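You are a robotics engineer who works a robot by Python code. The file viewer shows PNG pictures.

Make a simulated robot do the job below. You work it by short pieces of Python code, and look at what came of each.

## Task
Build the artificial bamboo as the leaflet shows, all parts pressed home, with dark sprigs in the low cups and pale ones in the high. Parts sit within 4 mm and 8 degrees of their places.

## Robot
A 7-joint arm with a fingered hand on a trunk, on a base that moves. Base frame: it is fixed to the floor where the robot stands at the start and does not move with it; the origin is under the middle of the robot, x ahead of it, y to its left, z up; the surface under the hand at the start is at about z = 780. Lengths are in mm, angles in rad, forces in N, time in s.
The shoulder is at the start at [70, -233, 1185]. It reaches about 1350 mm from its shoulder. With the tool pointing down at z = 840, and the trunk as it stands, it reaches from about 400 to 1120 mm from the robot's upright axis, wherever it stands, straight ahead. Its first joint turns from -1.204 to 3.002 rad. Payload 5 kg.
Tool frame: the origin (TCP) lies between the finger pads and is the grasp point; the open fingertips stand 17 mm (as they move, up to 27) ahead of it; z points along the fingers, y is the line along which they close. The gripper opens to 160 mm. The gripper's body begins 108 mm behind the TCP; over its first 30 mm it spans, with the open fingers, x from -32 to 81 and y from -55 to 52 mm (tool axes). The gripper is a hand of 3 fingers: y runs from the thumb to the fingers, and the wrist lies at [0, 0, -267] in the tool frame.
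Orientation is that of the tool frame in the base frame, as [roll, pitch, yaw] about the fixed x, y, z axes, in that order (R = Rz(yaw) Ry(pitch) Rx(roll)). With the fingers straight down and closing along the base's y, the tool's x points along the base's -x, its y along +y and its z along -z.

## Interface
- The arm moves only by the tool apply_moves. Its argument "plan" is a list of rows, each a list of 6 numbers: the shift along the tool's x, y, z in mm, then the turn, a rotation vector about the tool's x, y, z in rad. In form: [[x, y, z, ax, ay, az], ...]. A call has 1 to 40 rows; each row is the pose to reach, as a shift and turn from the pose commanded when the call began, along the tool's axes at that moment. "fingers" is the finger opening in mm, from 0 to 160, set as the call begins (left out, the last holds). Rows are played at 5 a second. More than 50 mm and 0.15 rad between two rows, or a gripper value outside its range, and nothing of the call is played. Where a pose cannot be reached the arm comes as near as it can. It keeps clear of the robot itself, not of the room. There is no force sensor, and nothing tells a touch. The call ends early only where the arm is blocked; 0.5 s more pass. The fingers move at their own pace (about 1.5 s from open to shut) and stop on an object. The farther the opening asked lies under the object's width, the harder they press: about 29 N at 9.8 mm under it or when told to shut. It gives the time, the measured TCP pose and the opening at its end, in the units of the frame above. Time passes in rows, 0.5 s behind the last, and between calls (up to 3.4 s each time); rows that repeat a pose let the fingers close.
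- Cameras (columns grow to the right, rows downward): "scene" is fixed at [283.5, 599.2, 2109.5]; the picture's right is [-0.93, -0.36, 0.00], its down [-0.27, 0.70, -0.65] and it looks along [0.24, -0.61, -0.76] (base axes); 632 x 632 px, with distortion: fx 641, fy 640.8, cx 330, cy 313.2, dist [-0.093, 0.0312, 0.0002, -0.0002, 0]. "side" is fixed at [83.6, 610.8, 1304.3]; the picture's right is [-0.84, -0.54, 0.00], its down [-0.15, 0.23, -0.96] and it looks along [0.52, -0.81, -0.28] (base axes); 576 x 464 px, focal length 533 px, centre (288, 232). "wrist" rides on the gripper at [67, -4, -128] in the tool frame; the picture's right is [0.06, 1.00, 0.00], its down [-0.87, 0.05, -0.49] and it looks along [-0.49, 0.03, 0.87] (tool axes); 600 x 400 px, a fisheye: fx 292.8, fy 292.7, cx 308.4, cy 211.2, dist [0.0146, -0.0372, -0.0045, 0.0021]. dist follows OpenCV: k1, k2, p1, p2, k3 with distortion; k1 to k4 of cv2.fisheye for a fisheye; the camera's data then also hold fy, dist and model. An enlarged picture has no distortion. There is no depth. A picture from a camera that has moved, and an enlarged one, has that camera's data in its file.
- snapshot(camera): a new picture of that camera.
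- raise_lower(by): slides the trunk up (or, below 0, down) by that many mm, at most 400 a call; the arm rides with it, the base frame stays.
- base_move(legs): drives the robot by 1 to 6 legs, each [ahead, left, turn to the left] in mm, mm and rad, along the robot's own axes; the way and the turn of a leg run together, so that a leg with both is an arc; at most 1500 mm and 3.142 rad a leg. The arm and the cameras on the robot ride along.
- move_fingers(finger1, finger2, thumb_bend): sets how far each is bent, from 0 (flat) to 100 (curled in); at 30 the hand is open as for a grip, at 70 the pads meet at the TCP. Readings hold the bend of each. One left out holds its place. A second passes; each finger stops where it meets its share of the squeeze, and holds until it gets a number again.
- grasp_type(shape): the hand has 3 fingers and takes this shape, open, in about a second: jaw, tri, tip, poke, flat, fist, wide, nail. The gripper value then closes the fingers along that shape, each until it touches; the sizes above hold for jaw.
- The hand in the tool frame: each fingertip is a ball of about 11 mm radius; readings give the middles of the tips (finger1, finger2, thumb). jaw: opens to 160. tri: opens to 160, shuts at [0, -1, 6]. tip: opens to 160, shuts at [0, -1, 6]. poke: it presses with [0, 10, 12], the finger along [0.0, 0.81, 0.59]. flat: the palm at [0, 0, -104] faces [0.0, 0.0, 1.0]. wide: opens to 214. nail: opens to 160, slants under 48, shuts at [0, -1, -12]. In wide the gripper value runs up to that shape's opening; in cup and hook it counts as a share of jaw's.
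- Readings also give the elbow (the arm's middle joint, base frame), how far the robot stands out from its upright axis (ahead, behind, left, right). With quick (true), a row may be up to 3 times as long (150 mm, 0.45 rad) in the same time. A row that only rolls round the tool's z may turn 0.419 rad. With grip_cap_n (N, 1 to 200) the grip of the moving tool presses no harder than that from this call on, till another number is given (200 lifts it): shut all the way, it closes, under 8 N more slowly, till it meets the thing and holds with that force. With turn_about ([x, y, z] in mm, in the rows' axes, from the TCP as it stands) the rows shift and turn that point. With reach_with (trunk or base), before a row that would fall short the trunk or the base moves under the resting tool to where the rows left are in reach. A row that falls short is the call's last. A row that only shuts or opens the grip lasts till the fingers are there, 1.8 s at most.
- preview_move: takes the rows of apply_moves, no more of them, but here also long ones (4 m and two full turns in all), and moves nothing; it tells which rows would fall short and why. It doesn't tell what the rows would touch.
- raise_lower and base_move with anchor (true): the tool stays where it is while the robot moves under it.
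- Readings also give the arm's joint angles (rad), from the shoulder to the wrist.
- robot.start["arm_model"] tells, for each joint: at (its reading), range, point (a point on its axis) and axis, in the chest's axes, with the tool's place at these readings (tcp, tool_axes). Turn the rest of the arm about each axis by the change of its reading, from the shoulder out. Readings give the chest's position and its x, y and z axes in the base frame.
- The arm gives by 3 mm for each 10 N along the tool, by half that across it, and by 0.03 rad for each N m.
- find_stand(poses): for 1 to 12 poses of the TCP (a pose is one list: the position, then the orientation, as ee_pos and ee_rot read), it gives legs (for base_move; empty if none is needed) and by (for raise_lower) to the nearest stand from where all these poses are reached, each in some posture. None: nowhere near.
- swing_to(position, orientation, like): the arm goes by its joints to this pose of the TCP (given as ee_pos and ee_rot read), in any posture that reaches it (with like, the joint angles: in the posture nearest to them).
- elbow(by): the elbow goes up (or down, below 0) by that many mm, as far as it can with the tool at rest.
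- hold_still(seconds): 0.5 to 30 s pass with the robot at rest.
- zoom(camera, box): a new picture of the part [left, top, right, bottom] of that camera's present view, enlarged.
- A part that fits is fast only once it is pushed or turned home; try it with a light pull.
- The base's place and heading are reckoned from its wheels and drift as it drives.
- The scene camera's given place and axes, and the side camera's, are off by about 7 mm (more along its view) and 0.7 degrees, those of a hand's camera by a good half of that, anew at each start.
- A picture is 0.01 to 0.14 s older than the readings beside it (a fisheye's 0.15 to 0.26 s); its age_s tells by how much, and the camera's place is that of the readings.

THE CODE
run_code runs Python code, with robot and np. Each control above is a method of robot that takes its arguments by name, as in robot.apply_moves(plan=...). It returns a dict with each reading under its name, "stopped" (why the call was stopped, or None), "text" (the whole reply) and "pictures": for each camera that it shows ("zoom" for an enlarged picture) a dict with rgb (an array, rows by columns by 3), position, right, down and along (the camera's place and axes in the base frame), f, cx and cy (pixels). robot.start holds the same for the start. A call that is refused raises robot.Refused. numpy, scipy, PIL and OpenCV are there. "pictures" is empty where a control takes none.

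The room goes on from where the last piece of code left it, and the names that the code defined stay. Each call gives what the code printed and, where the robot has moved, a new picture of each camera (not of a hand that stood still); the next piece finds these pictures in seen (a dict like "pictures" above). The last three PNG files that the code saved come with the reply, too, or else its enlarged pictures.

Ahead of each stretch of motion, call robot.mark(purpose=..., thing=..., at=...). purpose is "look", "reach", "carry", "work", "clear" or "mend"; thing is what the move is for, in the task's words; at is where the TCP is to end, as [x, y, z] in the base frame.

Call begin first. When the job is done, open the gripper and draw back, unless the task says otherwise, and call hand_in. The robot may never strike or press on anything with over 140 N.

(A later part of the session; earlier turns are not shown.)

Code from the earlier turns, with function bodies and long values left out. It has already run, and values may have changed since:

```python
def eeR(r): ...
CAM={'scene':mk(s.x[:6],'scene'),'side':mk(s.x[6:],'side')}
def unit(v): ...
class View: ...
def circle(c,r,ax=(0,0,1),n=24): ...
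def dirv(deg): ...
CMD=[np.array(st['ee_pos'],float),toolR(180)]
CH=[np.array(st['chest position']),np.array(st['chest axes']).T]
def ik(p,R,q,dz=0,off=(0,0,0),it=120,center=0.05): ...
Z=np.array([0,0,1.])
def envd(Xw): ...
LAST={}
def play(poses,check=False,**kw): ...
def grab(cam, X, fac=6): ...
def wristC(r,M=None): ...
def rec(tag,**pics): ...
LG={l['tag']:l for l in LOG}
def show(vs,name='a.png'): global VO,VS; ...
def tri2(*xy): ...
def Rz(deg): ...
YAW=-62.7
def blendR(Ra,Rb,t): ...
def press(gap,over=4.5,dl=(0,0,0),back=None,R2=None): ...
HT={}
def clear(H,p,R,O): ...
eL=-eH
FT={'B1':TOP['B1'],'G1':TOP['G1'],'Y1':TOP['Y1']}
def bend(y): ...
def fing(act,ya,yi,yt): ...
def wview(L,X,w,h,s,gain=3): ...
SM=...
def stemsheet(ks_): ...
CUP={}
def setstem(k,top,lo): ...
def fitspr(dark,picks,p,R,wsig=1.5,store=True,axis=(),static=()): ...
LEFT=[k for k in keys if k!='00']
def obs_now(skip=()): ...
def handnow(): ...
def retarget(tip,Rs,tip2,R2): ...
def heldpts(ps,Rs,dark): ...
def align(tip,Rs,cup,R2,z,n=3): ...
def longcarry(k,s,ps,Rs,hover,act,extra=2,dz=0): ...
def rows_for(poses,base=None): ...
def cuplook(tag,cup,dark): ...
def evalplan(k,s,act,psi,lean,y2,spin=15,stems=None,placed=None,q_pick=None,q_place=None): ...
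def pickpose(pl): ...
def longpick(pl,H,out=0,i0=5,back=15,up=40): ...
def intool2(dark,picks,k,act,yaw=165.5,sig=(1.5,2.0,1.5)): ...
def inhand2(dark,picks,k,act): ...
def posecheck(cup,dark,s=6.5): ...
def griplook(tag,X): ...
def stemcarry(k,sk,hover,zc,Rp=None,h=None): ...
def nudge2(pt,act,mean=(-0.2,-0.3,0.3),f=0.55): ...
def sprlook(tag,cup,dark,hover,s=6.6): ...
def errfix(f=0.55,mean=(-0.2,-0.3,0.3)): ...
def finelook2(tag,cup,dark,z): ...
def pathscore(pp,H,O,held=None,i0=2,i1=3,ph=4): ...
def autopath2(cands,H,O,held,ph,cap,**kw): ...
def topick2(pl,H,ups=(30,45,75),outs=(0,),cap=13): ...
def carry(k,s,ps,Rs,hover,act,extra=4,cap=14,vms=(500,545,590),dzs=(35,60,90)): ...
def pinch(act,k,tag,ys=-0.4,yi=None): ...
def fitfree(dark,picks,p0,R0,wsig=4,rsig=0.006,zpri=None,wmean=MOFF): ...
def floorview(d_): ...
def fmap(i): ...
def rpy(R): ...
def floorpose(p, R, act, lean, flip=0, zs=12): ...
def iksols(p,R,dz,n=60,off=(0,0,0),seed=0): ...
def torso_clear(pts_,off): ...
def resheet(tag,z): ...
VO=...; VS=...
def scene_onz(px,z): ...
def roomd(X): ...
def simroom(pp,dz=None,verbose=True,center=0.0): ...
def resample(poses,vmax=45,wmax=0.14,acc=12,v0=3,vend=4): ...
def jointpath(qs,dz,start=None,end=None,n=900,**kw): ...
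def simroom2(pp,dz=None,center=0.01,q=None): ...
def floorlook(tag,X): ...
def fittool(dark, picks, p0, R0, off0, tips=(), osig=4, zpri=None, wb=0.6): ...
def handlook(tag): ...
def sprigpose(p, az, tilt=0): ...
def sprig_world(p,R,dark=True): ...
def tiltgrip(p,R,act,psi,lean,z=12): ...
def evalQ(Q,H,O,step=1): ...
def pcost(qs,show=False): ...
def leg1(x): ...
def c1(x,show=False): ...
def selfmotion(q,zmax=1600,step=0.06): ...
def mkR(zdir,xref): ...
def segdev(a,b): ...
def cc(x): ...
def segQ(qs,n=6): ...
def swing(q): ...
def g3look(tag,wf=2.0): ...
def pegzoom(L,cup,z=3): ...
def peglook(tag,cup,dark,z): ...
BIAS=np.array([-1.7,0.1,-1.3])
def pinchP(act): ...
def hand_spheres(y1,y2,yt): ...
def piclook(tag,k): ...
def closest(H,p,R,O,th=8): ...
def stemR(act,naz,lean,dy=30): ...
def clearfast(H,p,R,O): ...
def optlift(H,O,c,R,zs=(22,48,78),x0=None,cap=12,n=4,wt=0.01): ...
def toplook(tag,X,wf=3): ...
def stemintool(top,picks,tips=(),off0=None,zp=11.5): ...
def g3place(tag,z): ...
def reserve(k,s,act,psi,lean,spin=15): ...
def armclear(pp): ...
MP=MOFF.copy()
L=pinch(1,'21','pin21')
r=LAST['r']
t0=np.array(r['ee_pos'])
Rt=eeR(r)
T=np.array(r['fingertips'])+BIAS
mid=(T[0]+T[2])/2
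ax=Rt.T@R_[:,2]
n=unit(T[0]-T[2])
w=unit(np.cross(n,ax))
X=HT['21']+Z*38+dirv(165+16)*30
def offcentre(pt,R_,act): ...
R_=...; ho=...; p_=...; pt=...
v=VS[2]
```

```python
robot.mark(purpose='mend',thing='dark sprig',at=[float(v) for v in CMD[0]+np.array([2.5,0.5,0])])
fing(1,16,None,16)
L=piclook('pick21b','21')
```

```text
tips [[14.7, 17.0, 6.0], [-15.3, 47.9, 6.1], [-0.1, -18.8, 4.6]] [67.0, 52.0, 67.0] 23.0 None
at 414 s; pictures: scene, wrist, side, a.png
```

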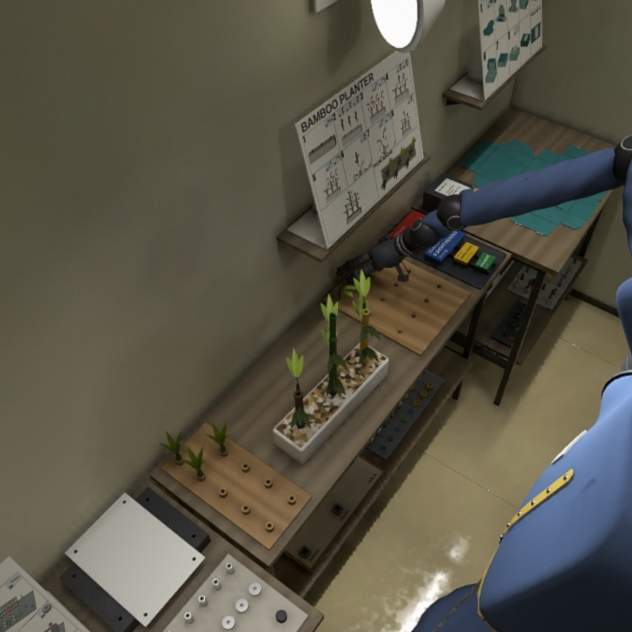

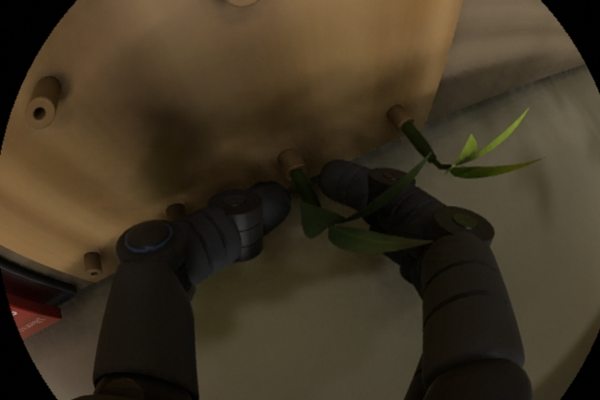

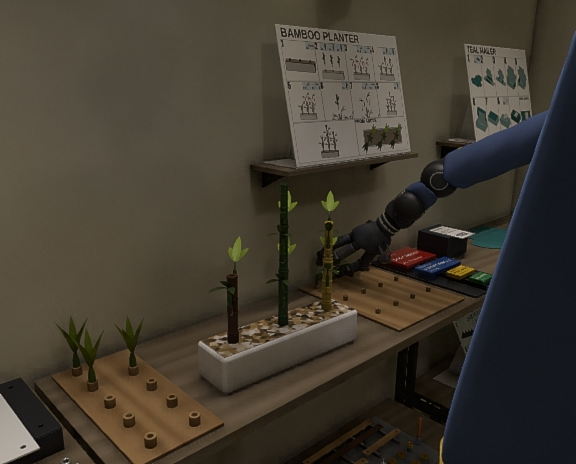

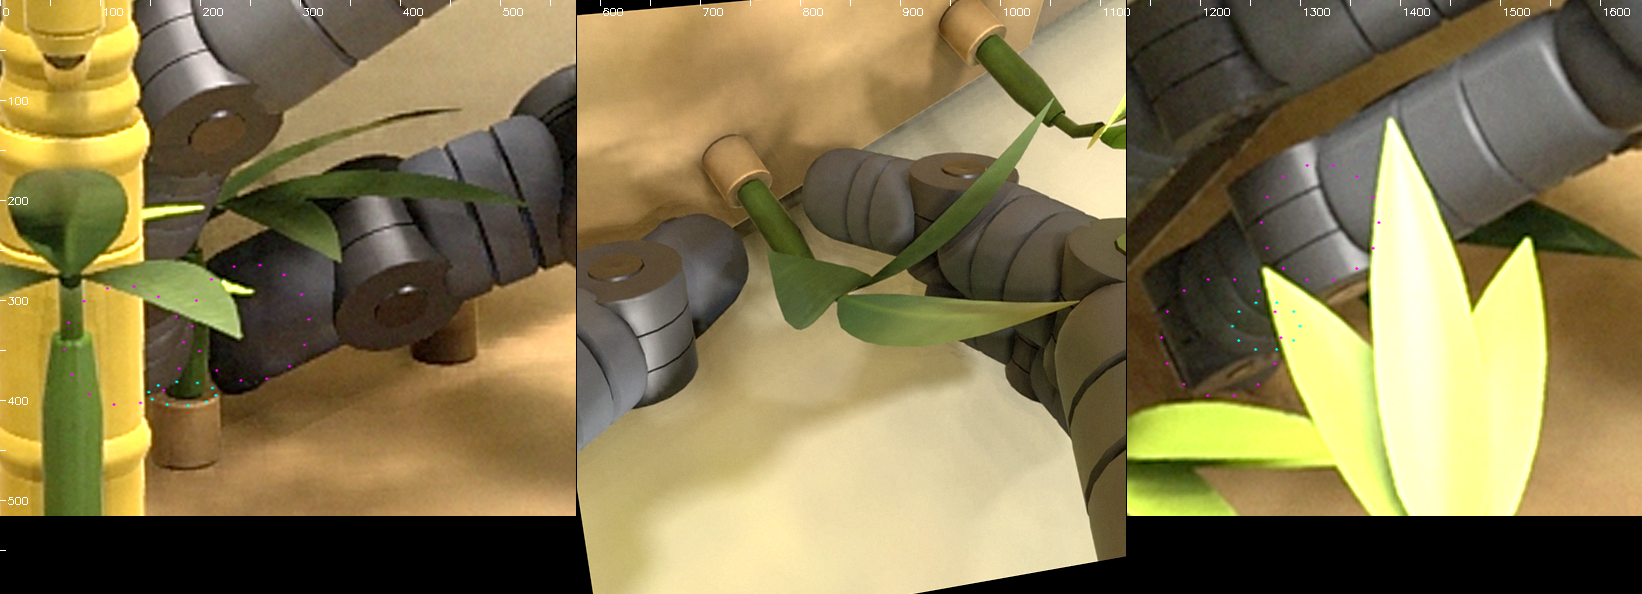

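```python
pt,p_,R_,ho=intool2(True,{'L':[(341,263),(1053,97)],'R':[(527,204),(768,251)],'M':[(461,109),(1080,301)],'sh':[(187,393),(749,183)]},'21',1,yaw=150,sig=(2,2,1.5))
offcentre(pt,R_,1)
r=LAST['r'];X0=CMD[0]+CMD[1]@pt   # pinch point in command coordinates
SW21,ns=sprig_world(p_,R_);O=obs_now(['21']);H=handnow();hoff=p_+R_@[0,0,12]-X0
for rot in (0,-6,-10,-14):
    Rn=Rz(rot)@CMD[1];wv=dirv(3+rot);gn=X0+wv*2.2-Z*1.0-Rn@pinchP(1)
    print(rot,(gn-CMD[0]).round(1),'nb',round(clear(H,gn+hoff,Rn,O),1),'body',round(clear(H,gn+hoff,Rn,SW21[:ns]),1),'leaves',round(clear(H,gn+hoff,Rn,SW21[ns:]),1),'env',round((envd(gn+hoff+H[:,:3]@Rn.T)-H[:,3]).min()),'holder',round(clear(hand_spheres(9.5,47,9.5),gn+hoff,Rn,np.array([np.r_[HT['21']-Z*4,6.5]])),1))
```

```text
res [-1.2 -0.5 -0.4 -0.9  1.3  0.5  0.5  0.1  0.4 -0.4  0.   0.5 -0.7  0.7 -0.   0.8] sprig-HT [-0.3 -0.7 -0.6] yaw 156.0 tilt (x,y) deg [-1.6  1.7] hand offset [ 4.  -0.1  1.6] 
   in tool [ 7.1 -0.3  4. ] world offset from pinch centre [ 0.   0.9 -1.6]
mid [ 5.6 -0.8  4. ] off-centre -1.0 dir world [ 0.99 -0.13  0.03] along 1.0 axial -0.5 axis in tool [-0.48  0.46 -0.75]
0 [ 2.2  1.  -2.6] nb 12.4 body 6.0 leaves 9.9 env 16 holder 2.8
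-6 [ 1.8  0.6 -2.6] nb 12.5 body 6.0 leaves 12.9 env 13 holder 2.7
-10 [ 1.6  0.3 -2.6] nb 12.4 body 6.0 leaves 15.0 env 10 holder 2.7
-14 [ 1.3  0.1 -2.6] nb 12.7 body 6.1 leaves 15.8 env 8 holder 2.7
at 414 s; pictures: none, as the robot has not moved
```

```python
rot=-7;Rn=Rz(rot)@CMD[1];gn=X0+dirv(3+rot)*2.3+Z*0.4-Rn@pinchP(1);c=CMD[0].copy();R=CMD[1]
play([((c+gn)/2,blendR(R,Rn,0.5)),(gn,Rn)])
L=pinch(1,'21','pin21b')
```

```text
t 414.3 pos [692.2, -590.1, 820.1] -cmd [0.6 1.1 0.7] mrad [5. 3. 6.] gap 22.8 q [ 1.66  1.19 -2.15  1.78 -0.34 -0.24  0.87] elbow [ 656.  259. 1291.] chest z 1289.9 
{'finger1': 74.0, 'thumb_bend': 71.45} [[15.5, 9.9, 3.7], [-15.3, 47.9, 6.1], [-0.1, -9.9, 4.0]] [71.0, 52.0, 71.0] sum 19.8
at 416 s; pictures: scene, wrist, side, a.png
```

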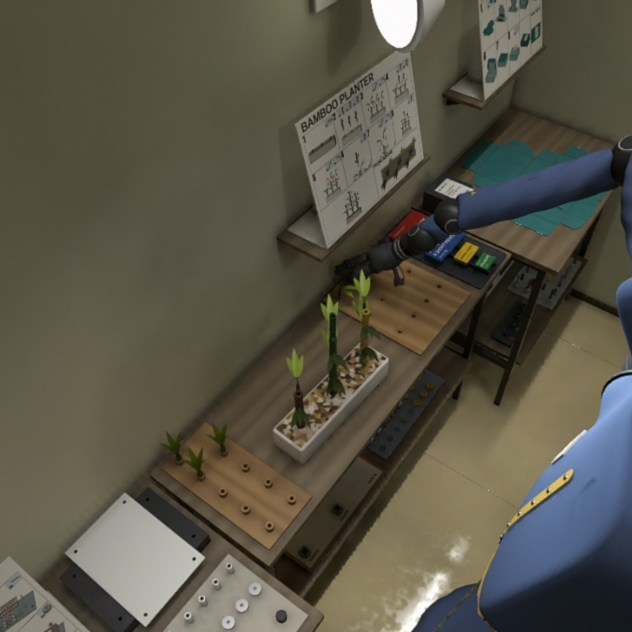

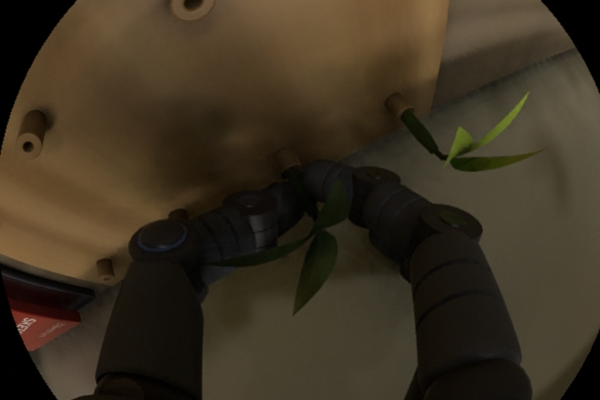

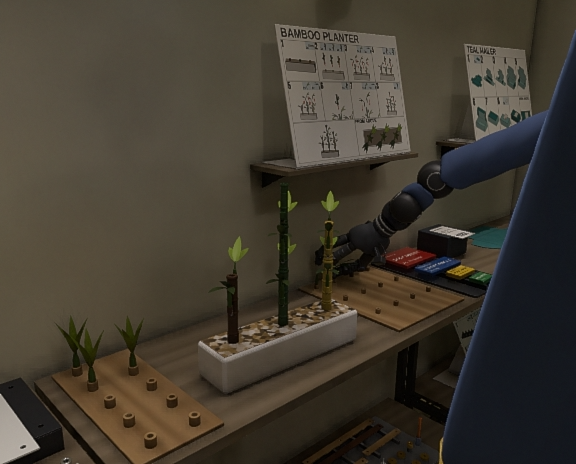

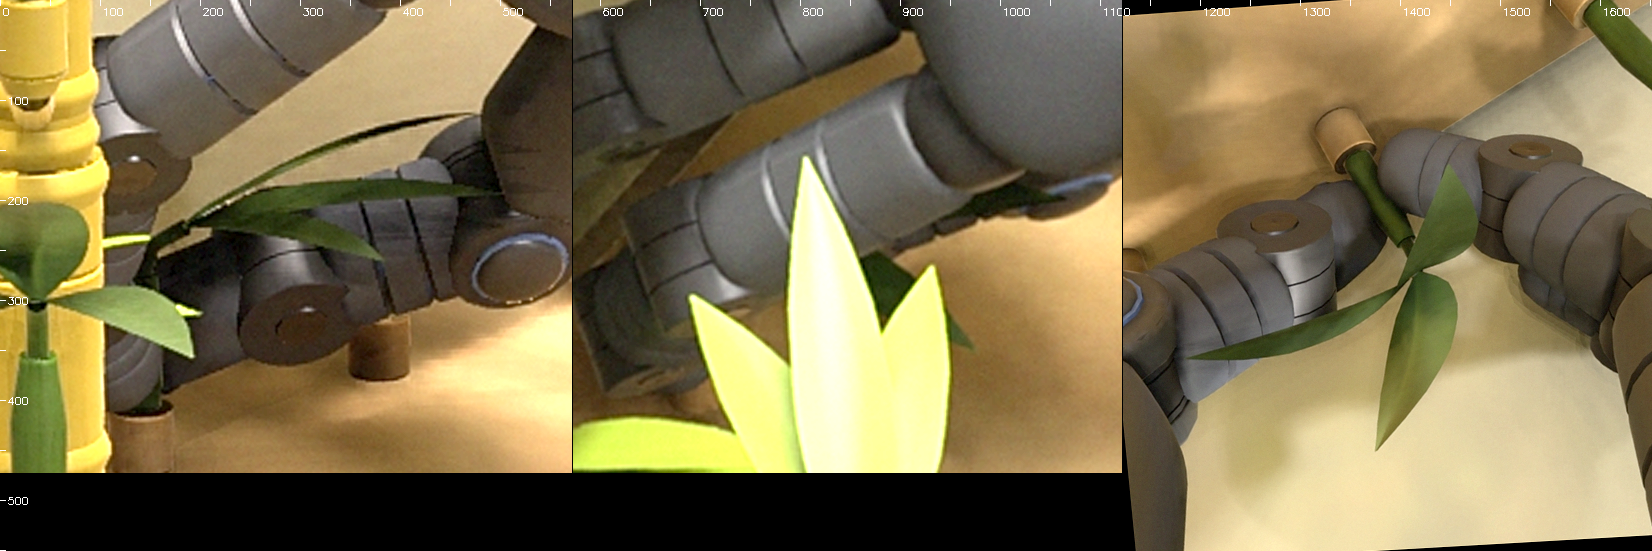

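```python
pt,p_,R_,ho=intool2(True,{'L':[(384,260),(974,350),(1449,166)],'R':[(505,193),(1188,357)],'M':[(485,116),(1377,451)],'top':[(1405,243)],'sh':[(1357,152)]},'21',1,yaw=172,sig=(2,2,1.5))
offcentre(pt,R_,1)
MOFF=MP.copy()
Rl=eeR(LAST['r']).T@R_;Rs=CMD[1]@Rl;ps=CMD[0]+MOFF+CMD[1]@pt-Rs@[0,0,12]
stemsheet(['G3'])
```

```text
res [ 1.3  0.9  1.5 -0.6  0.2  0.2 -0.7  1.8 -0.6 -0.8 -2.6 -2.3  0.5  0.2  0.6 -0.7 -0.4  3.1] sprig-HT [-0.3  0.3  0.4] yaw 174.0 tilt (x,y) deg [-2.3  0.6] hand offset [4.  1.6 1.8] 
   in tool [ 7.3 -2.3  1.5] world offset from pinch centre [-2.5 -0.6 -0.8]
mid [6.   0.1  2.55] off-centre -2.5 dir world [ 1.   -0.    0.04] along -1.1 axial -0.9 axis in tool [-0.48  0.44 -0.76]
at 416 s; pictures: a.png
```

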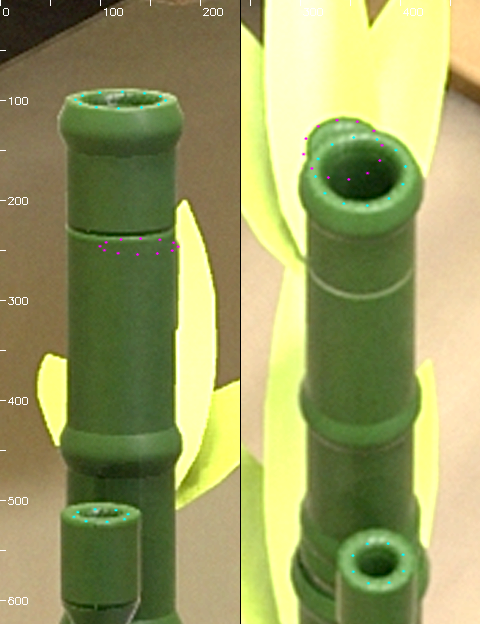

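```python
t_=tri2((121,99),(361,169));l_=tri2((101,513),(378,560));setstem('G3',t_,l_);print(FT['G3'],CUP['G3',True],CUP['G3',False])
dz=LAST['r']['chest position'][2]-CH[0][2]
pp,m,cup,h=longcarry('21','G3',ps,Rs,7,1,extra=0)
H=handnow();O=obs_now(['21']);held=heldpts(ps,Rs,True);Rh=pp[-1][1];hs=h-Z*16.84
print(len(pp),m,closest(H,hs+MOFF,Rh,O),Rh[:,2])
print('hand',[round(clear(H,p+MOFF,R_,O)) for p,R_ in pp],'\nheld',[round(clear(held,p+MOFF,R_,O)) for p,R_ in pp],'\nenv',[round((envd(p+MOFF+H[:,:3]@R_.T)-H[:,3]).min()) for p,R_ in pp])
mm,ac,em,Q=armclear(pp);print(mm,ac,em,Q[::4].round(2),Q[-1].round(2))
print(robot.preview_move(plan=rows_for(pp))['text'])
```

```text
tri [ 594.62 -185.8  1129.03] res mm [0.03, 0.03]
   tri [ 583.69 -164.45 1081.89] res mm [0.02, 0.02]
G3 yaw -62.9 r 24.0 dz 47.1
[ 594.62 -185.8  1129.03] [ 583.69 -164.45 1081.89] [ 605.55 -207.17 1105.43]
rows 34 hand 6.4 at 33 env 16 at 0 held 16.0 at 31
max turn 0.32
sim end q [ 2.32  0.14 -2.11  2.28 -1.44 -0.   -2.91] min margin 0.0 arm clearance 68
34 6.39307540306739 [(0, 7.2, [-0.0, -0.0, -4.0], 5.0), (20, 5.3, [-0.0, -0.0, -4.0], 5.0)] [ 0.39 -0.53 -0.76]
hand [19, 23, 20, 27, 36, 50, 63, 81, 85, 64, 56, 64, 72, 81, 89, 91, 99, 106, 110, 111, 110, 111, 114, 99, 77, 59, 50, 48, 43, 31, 22, 9, 6, 6] 
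held [43, 46, 51, 49, 48, 54, 69, 84, 101, 122, 125, 118, 108, 102, 102, 105, 109, 108, 106, 103, 102, 107, 106, 90, 69, 54, 47, 46, 41, 33, 27, 16, 11, 6] 
env [14, 15, 27, 45, 65, 76, 78, 75, 79, 93, 94, 79, 70, 64, 64, 75, 93, 109, 118, 120, 120, 120, 122, 128, 130, 142, 158, 173, 177, 173, 167, 155, 150, 150]
0.0 67.92712040746657 1.1524120470341062 [[ 1.66  1.19 -2.15  1.77 -0.34 -0.23  0.88]
 [ 1.76  1.3  -2.13  1.93 -0.46 -0.27  0.9 ]
 [ 1.91  1.4  -2.09  2.14 -0.73 -0.34  0.76]
 [ 2.12  1.2  -2.04  2.19 -1.26 -0.12  0.07]
 [ 2.28  1.01 -2.03  2.09 -1.47  0.23 -1.05]
 [ 2.38  0.84 -2.02  2.2  -1.44  0.22 -1.98]
 [ 2.41  0.46 -2.04  2.35 -1.47  0.05 -2.67]
 [ 2.41  0.18 -2.04  2.31 -1.46  0.11 -2.94]
 [ 2.32  0.15 -2.1   2.28 -1.45  0.01 -2.92]] [ 2.32  0.14 -2.11  2.28 -1.44 -0.   -2.91]
every row is in reach
fingertips at the last pose, as now bent (base frame): [[595.0, -158.0, 1110.0], [623.0, -184.0, 1140.0], [574.0, -171.0, 1109.0]]
at 416 s; pictures: scene, wrist, side
```

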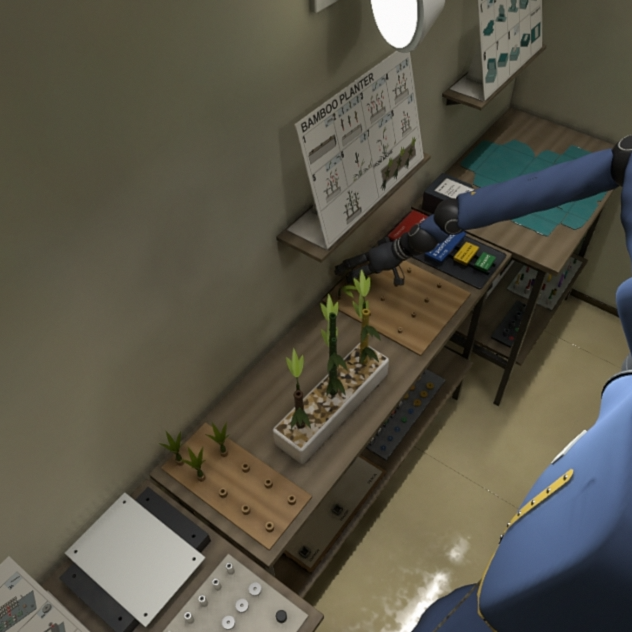

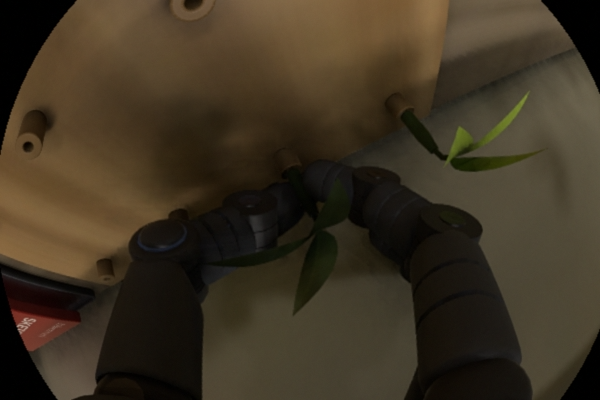

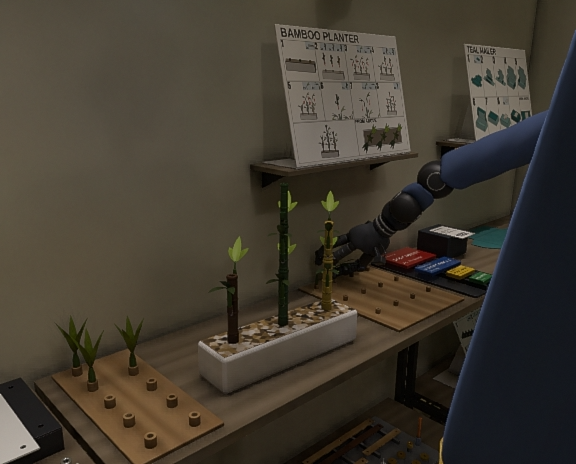

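```python
n=len(pp);pp=[(p+eL*2.5*float(np.clip((i-(n-12))/6,0,1)),R_) for i,(p,R_) in enumerate(pp)]
robot.mark(purpose='carry',thing='dark sprig',at=[float(v) for v in h-Z*16.8])
r=play(pp,check=True,quick=True);print(r['fingertips']);LEFT.remove('21')
L=sprlook('hov21',cup,True,7)
```

```text
t 423.2 pos [580.4, -166.7, 1116.3] -cmd [ 0.   0.4 -0.1] mrad [-1.  1.  3.] gap 9.1 q [ 2.48  0.03 -2.27  2.3  -1.21  0.04 -2.88] elbow [ 133.  388. 1720.] chest z 1292.4 
[[14.7, 9.7, 4.3], [-15.3, 47.9, 6.1], [-0.3, -8.4, 2.6]]
at 423 s; pictures: scene, wrist, side, a.png
```

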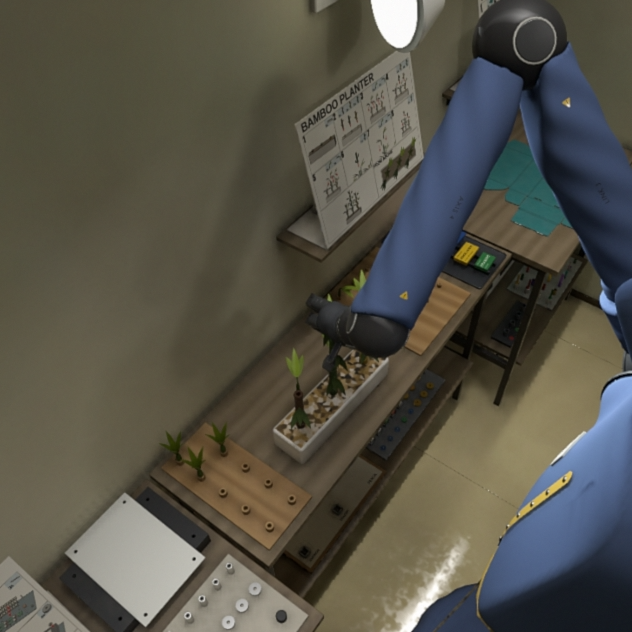

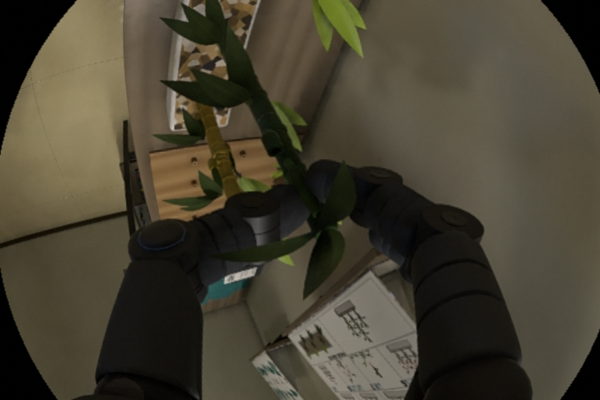

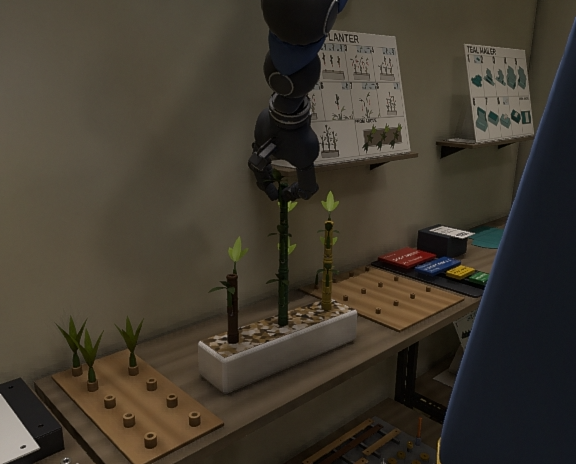

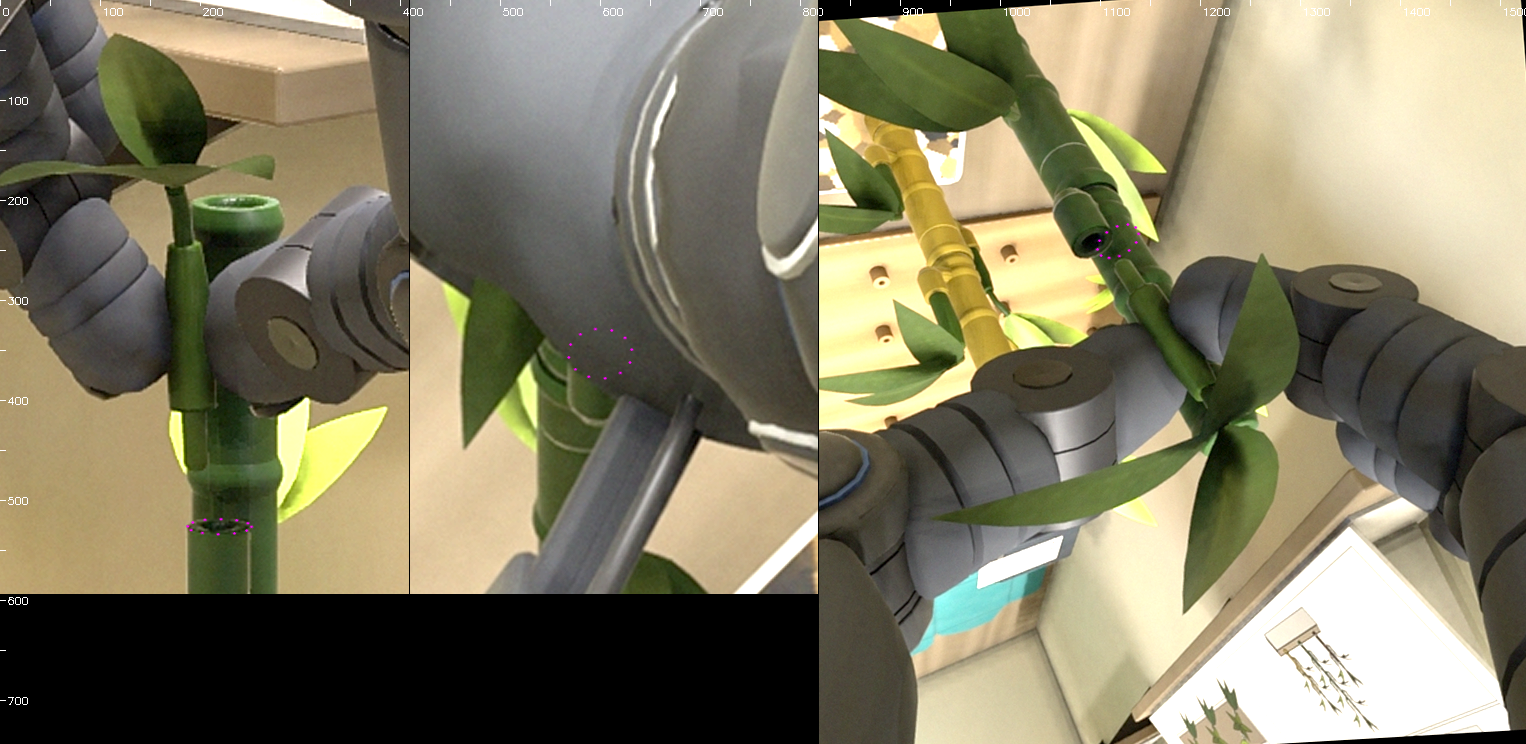

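```python
def wpeg(tag,cup,z,dark=True):
    e=dirv(YAW+180*dark);X=cup+Z*(z+34)+e*18
    L=rec(tag,side=grab('side',X,6),wrist=grab('wrist',cup+Z*(z+30)+e*20,2.2));L2=rec(tag+'z',wrist=grab('wrist',cup+Z*(z+8),6))
    vs=[View(L['side'],CAM['side'],X,64,92,8,gain=3.8),wview(L,cup+Z*(z+32)+e*26,84,90,7,3.6),wview(L2,cup+Z*(z+8),30,40,18,5)]
    vs[0].circ(cup,5,(255,0,255),n=12)
    show(vs);return L
L=wpeg('hov21b',cup,7)
```

```text
at 423 s; pictures: a.png
```

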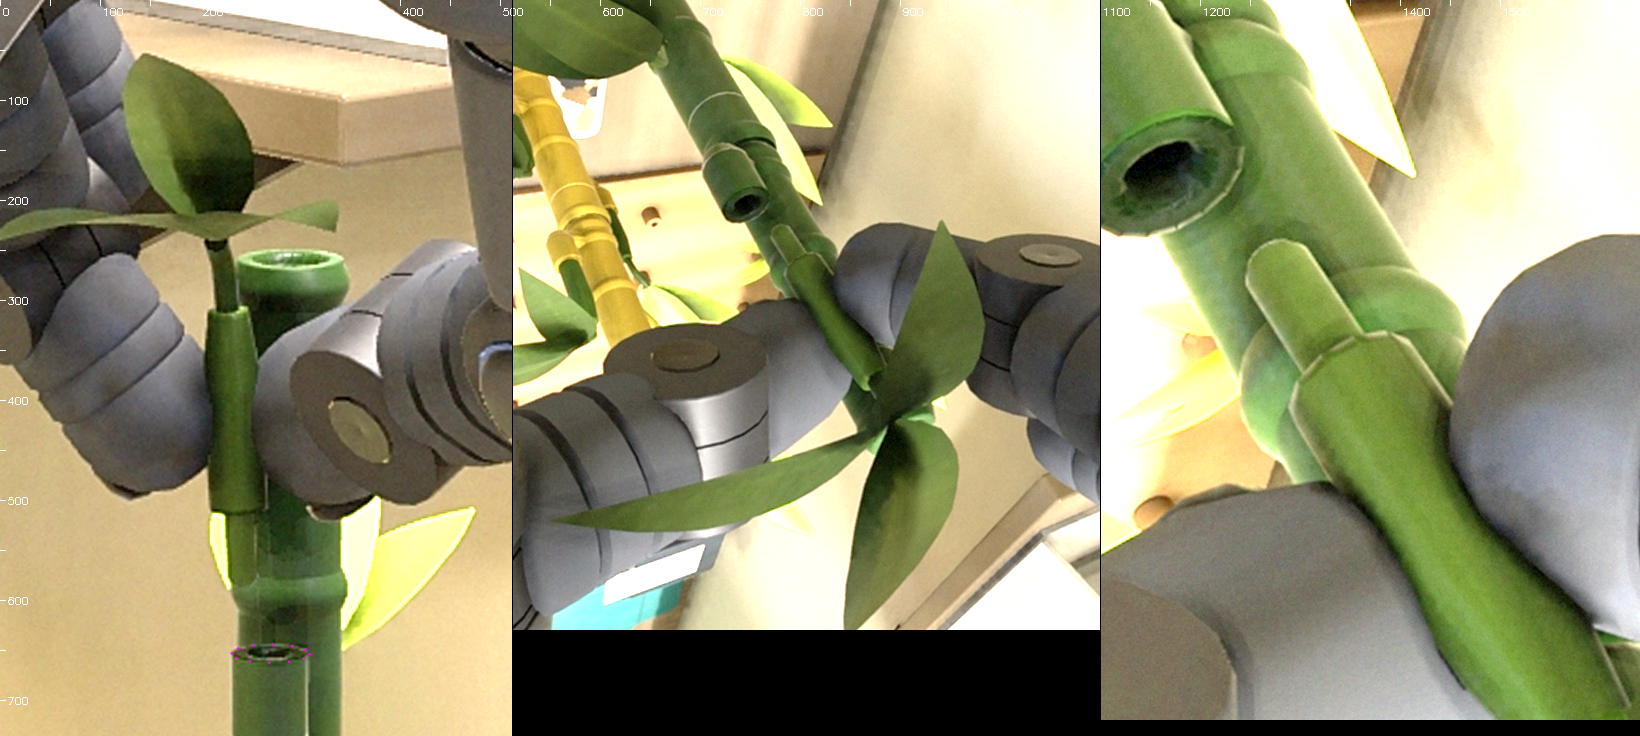

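```python
p0=cup+Z*7-SM[True]['tip']
p2,R2=fitspr(True,{'tip':[(243,585),(1281,267)],'sh':[(238,508),(1357,377)],'top':[(229,311),(872,378)],'R':[(336,231),(552,521)],'L':[(942,220)]},p0,Rz(YAW+180),wsig=3,store=False,static=[(cup,(1165,174))])
tip=p2+R2@SM[True]['tip'];print('tip-cup',tip-cup)
v=View(LG['hov21']['scene'],CAM['scene'],cup+Z*40+eL*40,62,90,6.6,gain=3);v.dots(np.array([p2+R2@SM[True][n_] for n_ in ('L','R','M','top')]),(255,0,0),1.5)
VS[0].dots(np.array([p2+R2@SM[True][n_] for n_ in ('L','R','M','top','sh','tip')]),(255,0,0),1.5)
show([VS[0],v])
hh,Rh=retarget(tip,R2,cup+Z*2,Rz(YAW+180));q,e,m_,_=ik(hh,Rh,np.array(LAST['r']['joint angles']),dz,it=30,center=0.005);print(q,e,m_)
print(closest(handnow(),hh-Z*12+MOFF,Rh,obs_now()))
```

```text
res {'tip1': [-1.2, -3.5], 'top5': [4.9, 1.7]} wrist shift [ 5.7 -2.1  0.5]
   tip [ 586.67 -162.74 1091.03] +- [0.38 0.63 0.28] yaw 117.8 tilt (x,y) deg [1.6 3.2]
tip-cup [2.98 1.71 9.14]
[ 2.46  0.07 -2.27  2.32 -1.18 -0.01 -2.85] 8.555028072098983e-13 0.14927348291965803
[(0, 2.7, [-0.0, -0.0, -4.0], 5.0), (10, 7.7, [11.0, -21.0, 41.0], 7.3), (20, 5.4, [-0.0, -0.0, -4.0], 5.0)]
at 423 s; pictures: a.png
```

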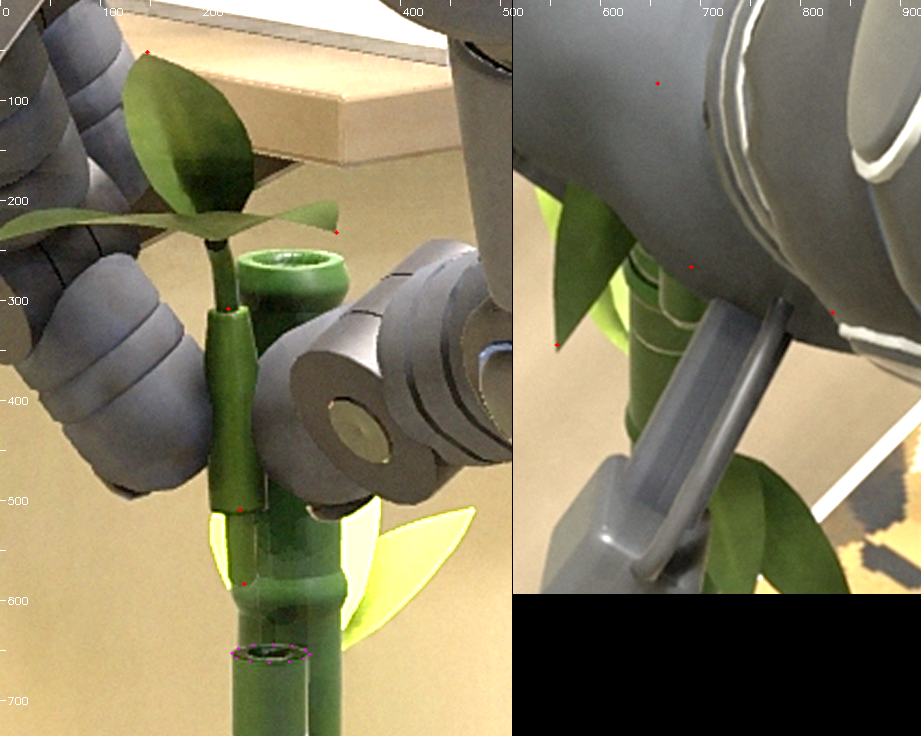

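```python
tip=tip+eL*0.5
r=play(align(tip,R2,cup,Rz(YAW+180),2.5,4));print(r['fingertips'])
L=wpeg('al21',cup,2.5)
p0=cup+Z*2.5-SM[True]['tip'];VS[0].dots(np.array([p0+Rz(YAW+180)@SM[True][n_] for n_ in ('L','R','M','top','sh','tip')]),(255,0,0),1.5)
v=View(grab('scene',cup+Z*40+eL*40),CAM['scene'],cup+Z*40+eL*50+np.array([12,8,0]),24,60,8,gain=3);v.dots(np.array([p0+Rz(YAW+180)@SM[True][n_] for n_ in ('L','R','M','top')]),(255,0,0),1.5)
show(list(VS)+[v])
```

```text
t 424.6 pos [577.8, -171.3, 1108.7] -cmd [ 0.9 -0.7 -0.6] mrad [-0. -2.  3.] gap 9.0 q [ 2.47  0.07 -2.27  2.33 -1.19 -0.01 -2.84] elbow [ 153.  396. 1721.] chest z 1292.4 
[[14.7, 9.7, 4.3], [-15.3, 47.9, 6.1], [-0.3, -8.4, 2.6]]
at 425 s; pictures: scene, wrist, side, a.png
```

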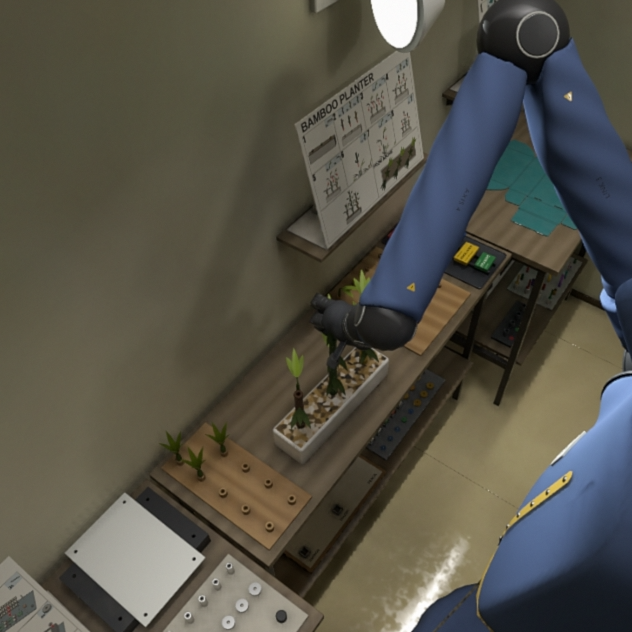

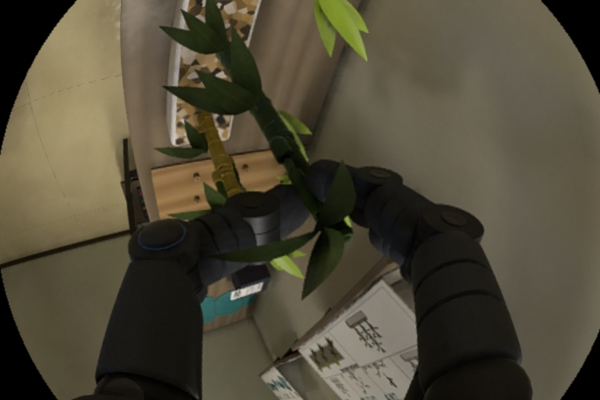

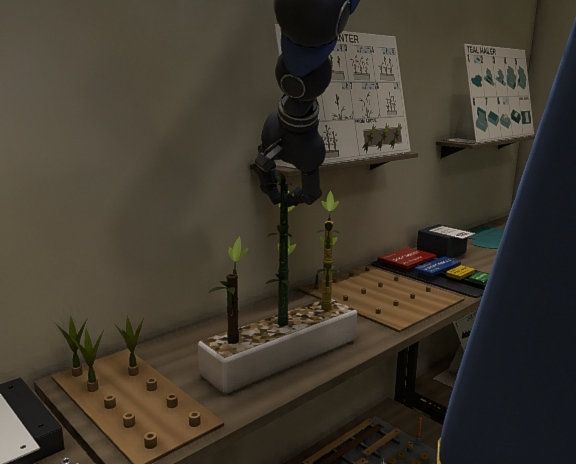

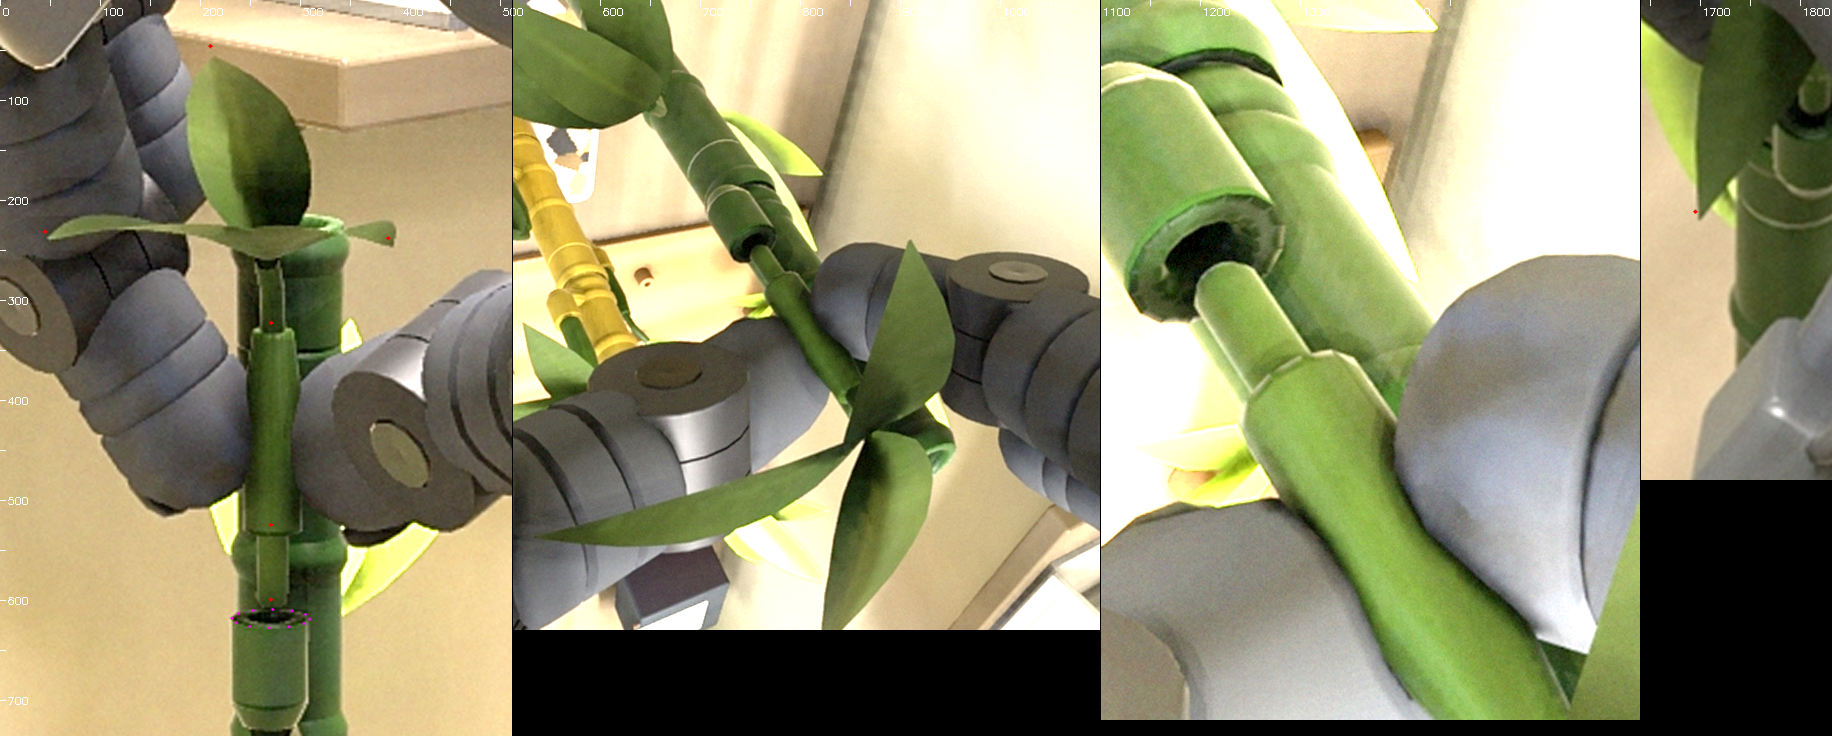

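```python
Lz=rec('al21z',side=grab('side',cup+Z*6),scene=grab('scene',cup+Z*6))
vs=[View(Lz['side'],CAM['side'],cup+Z*4,22,30,24,gain=5),View(Lz['scene'],CAM['scene'],cup+Z*4,22,30,24,gain=5)]
for v in vs: v.circ(cup,5,(255,0,255),n=12).circ(cup+Z*1.8,2,(255,0,0),n=10).circ(cup+Z*11.6,3.75,(255,0,0),n=10)
show(vs)
```

```text
at 425 s; pictures: a.png
```

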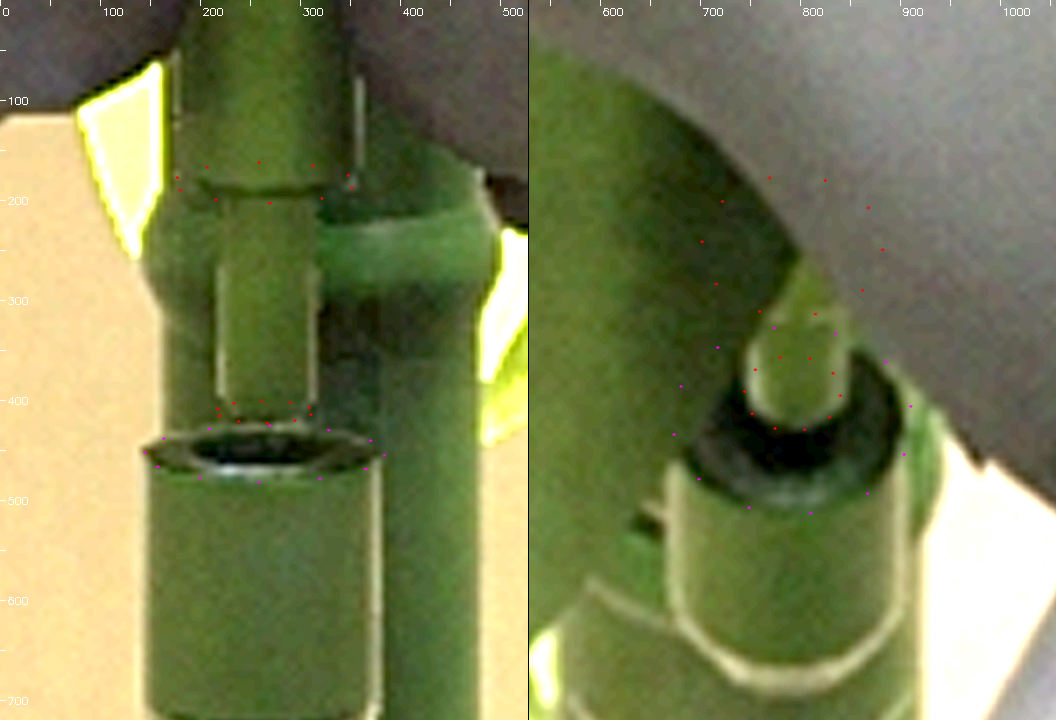

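```python
c=CMD[0].copy()+np.array([0.15,0.1,0]);R=CMD[1]
r=play([(c-Z*z,R) for z in (1.7,3.4,5.1,6.8)]);print(r['fingertips'])
def wcheck(tag,cup,z,dark=True):
    L=wpeg(tag,cup,z,dark);p0=cup+Z*z-SM[dark]['tip'];VS[0].dots(np.array([p0+Rz(YAW+180*dark)@SM[dark][n_] for n_ in ('L','R','M','top','sh','tip')]),(255,0,0),1.5);show(list(VS));return L
L=wcheck('in21',cup,-5)
```

```text
t 426.1 pos [578.0, -170.3, 1102.5] -cmd [1.  0.2 0. ] mrad [-0. -2.  3.] gap 9.0 q [ 2.46  0.06 -2.27  2.33 -1.19 -0.02 -2.83] elbow [ 149.  398. 1714.] chest z 1292.4 
[[14.7, 9.7, 4.3], [-15.3, 47.9, 6.1], [-0.3, -8.4, 2.6]]
at 426 s; pictures: scene, wrist, side, a.png
```

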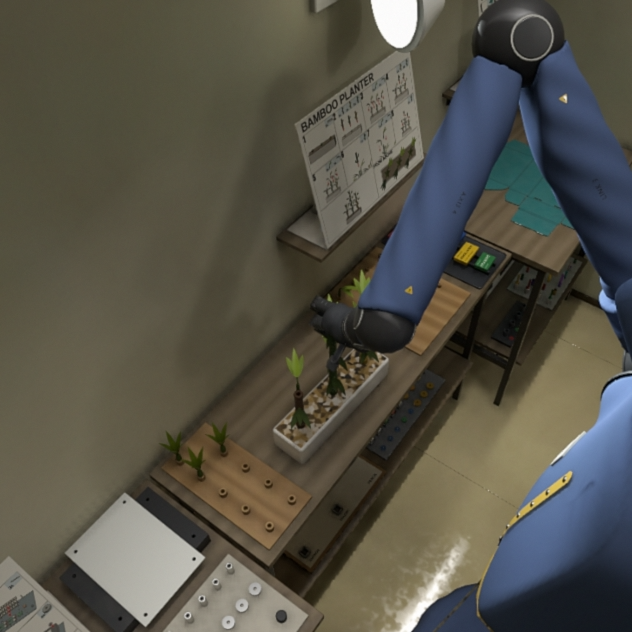

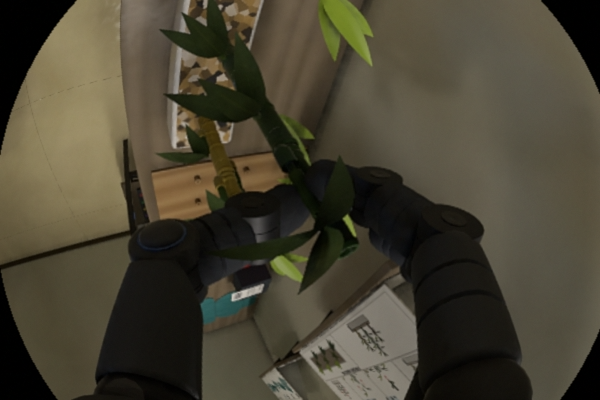

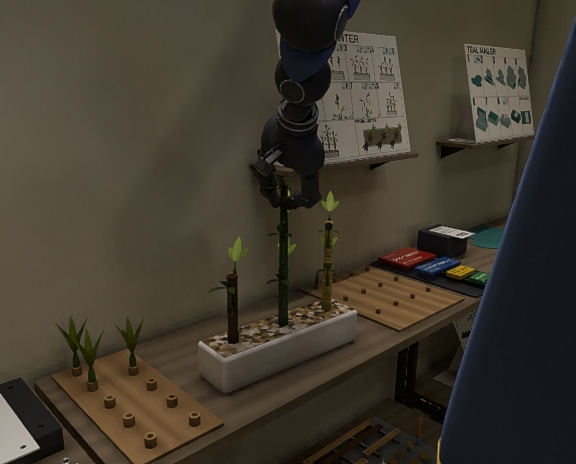

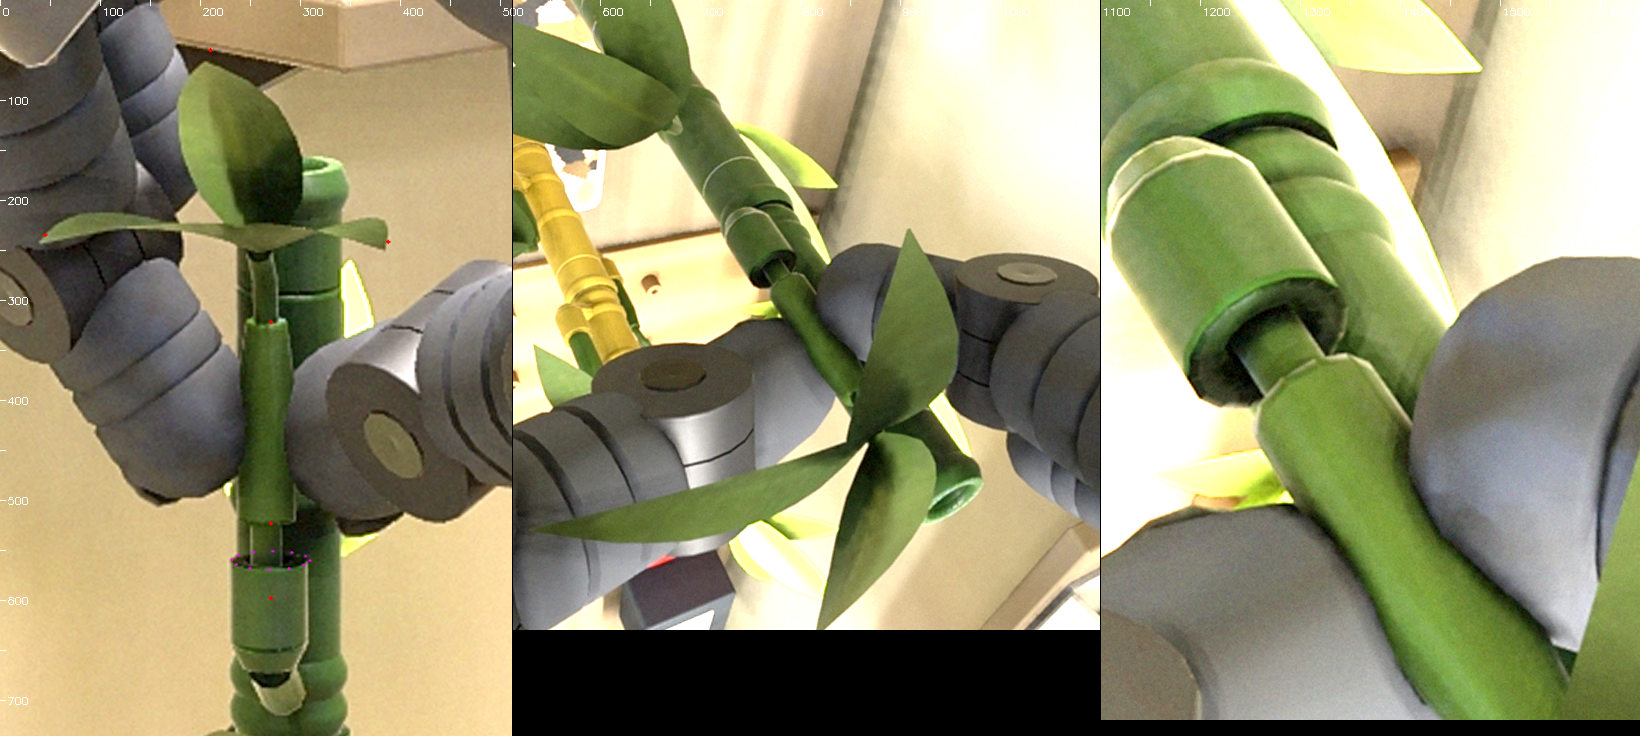

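```python
robot.mark(purpose='work',thing='dark sprig',at=[float(x) for x in CMD[0]-Z*5.3])
r=press(5.3,over=4.0,dl=np.array([0.0,-1.0,0]),back=1.0);print(r['fingertips'])
L=wcheck('pr21',cup,-9.84)
```

```text
t 428.1 pos [578.0, -172.6, 1096.6] -cmd [ 1.  -1.1 -1.6] mrad [0. 0. 5.] gap 8.8 q [ 2.45  0.06 -2.28  2.33 -1.19 -0.03 -2.83] elbow [ 152.  404. 1710.] chest z 1292.3 
[[14.7, 9.7, 4.3], [-15.3, 47.9, 6.1], [-0.1, -7.6, 2.9]]
at 428 s; pictures: scene, wrist, side, a.png
```

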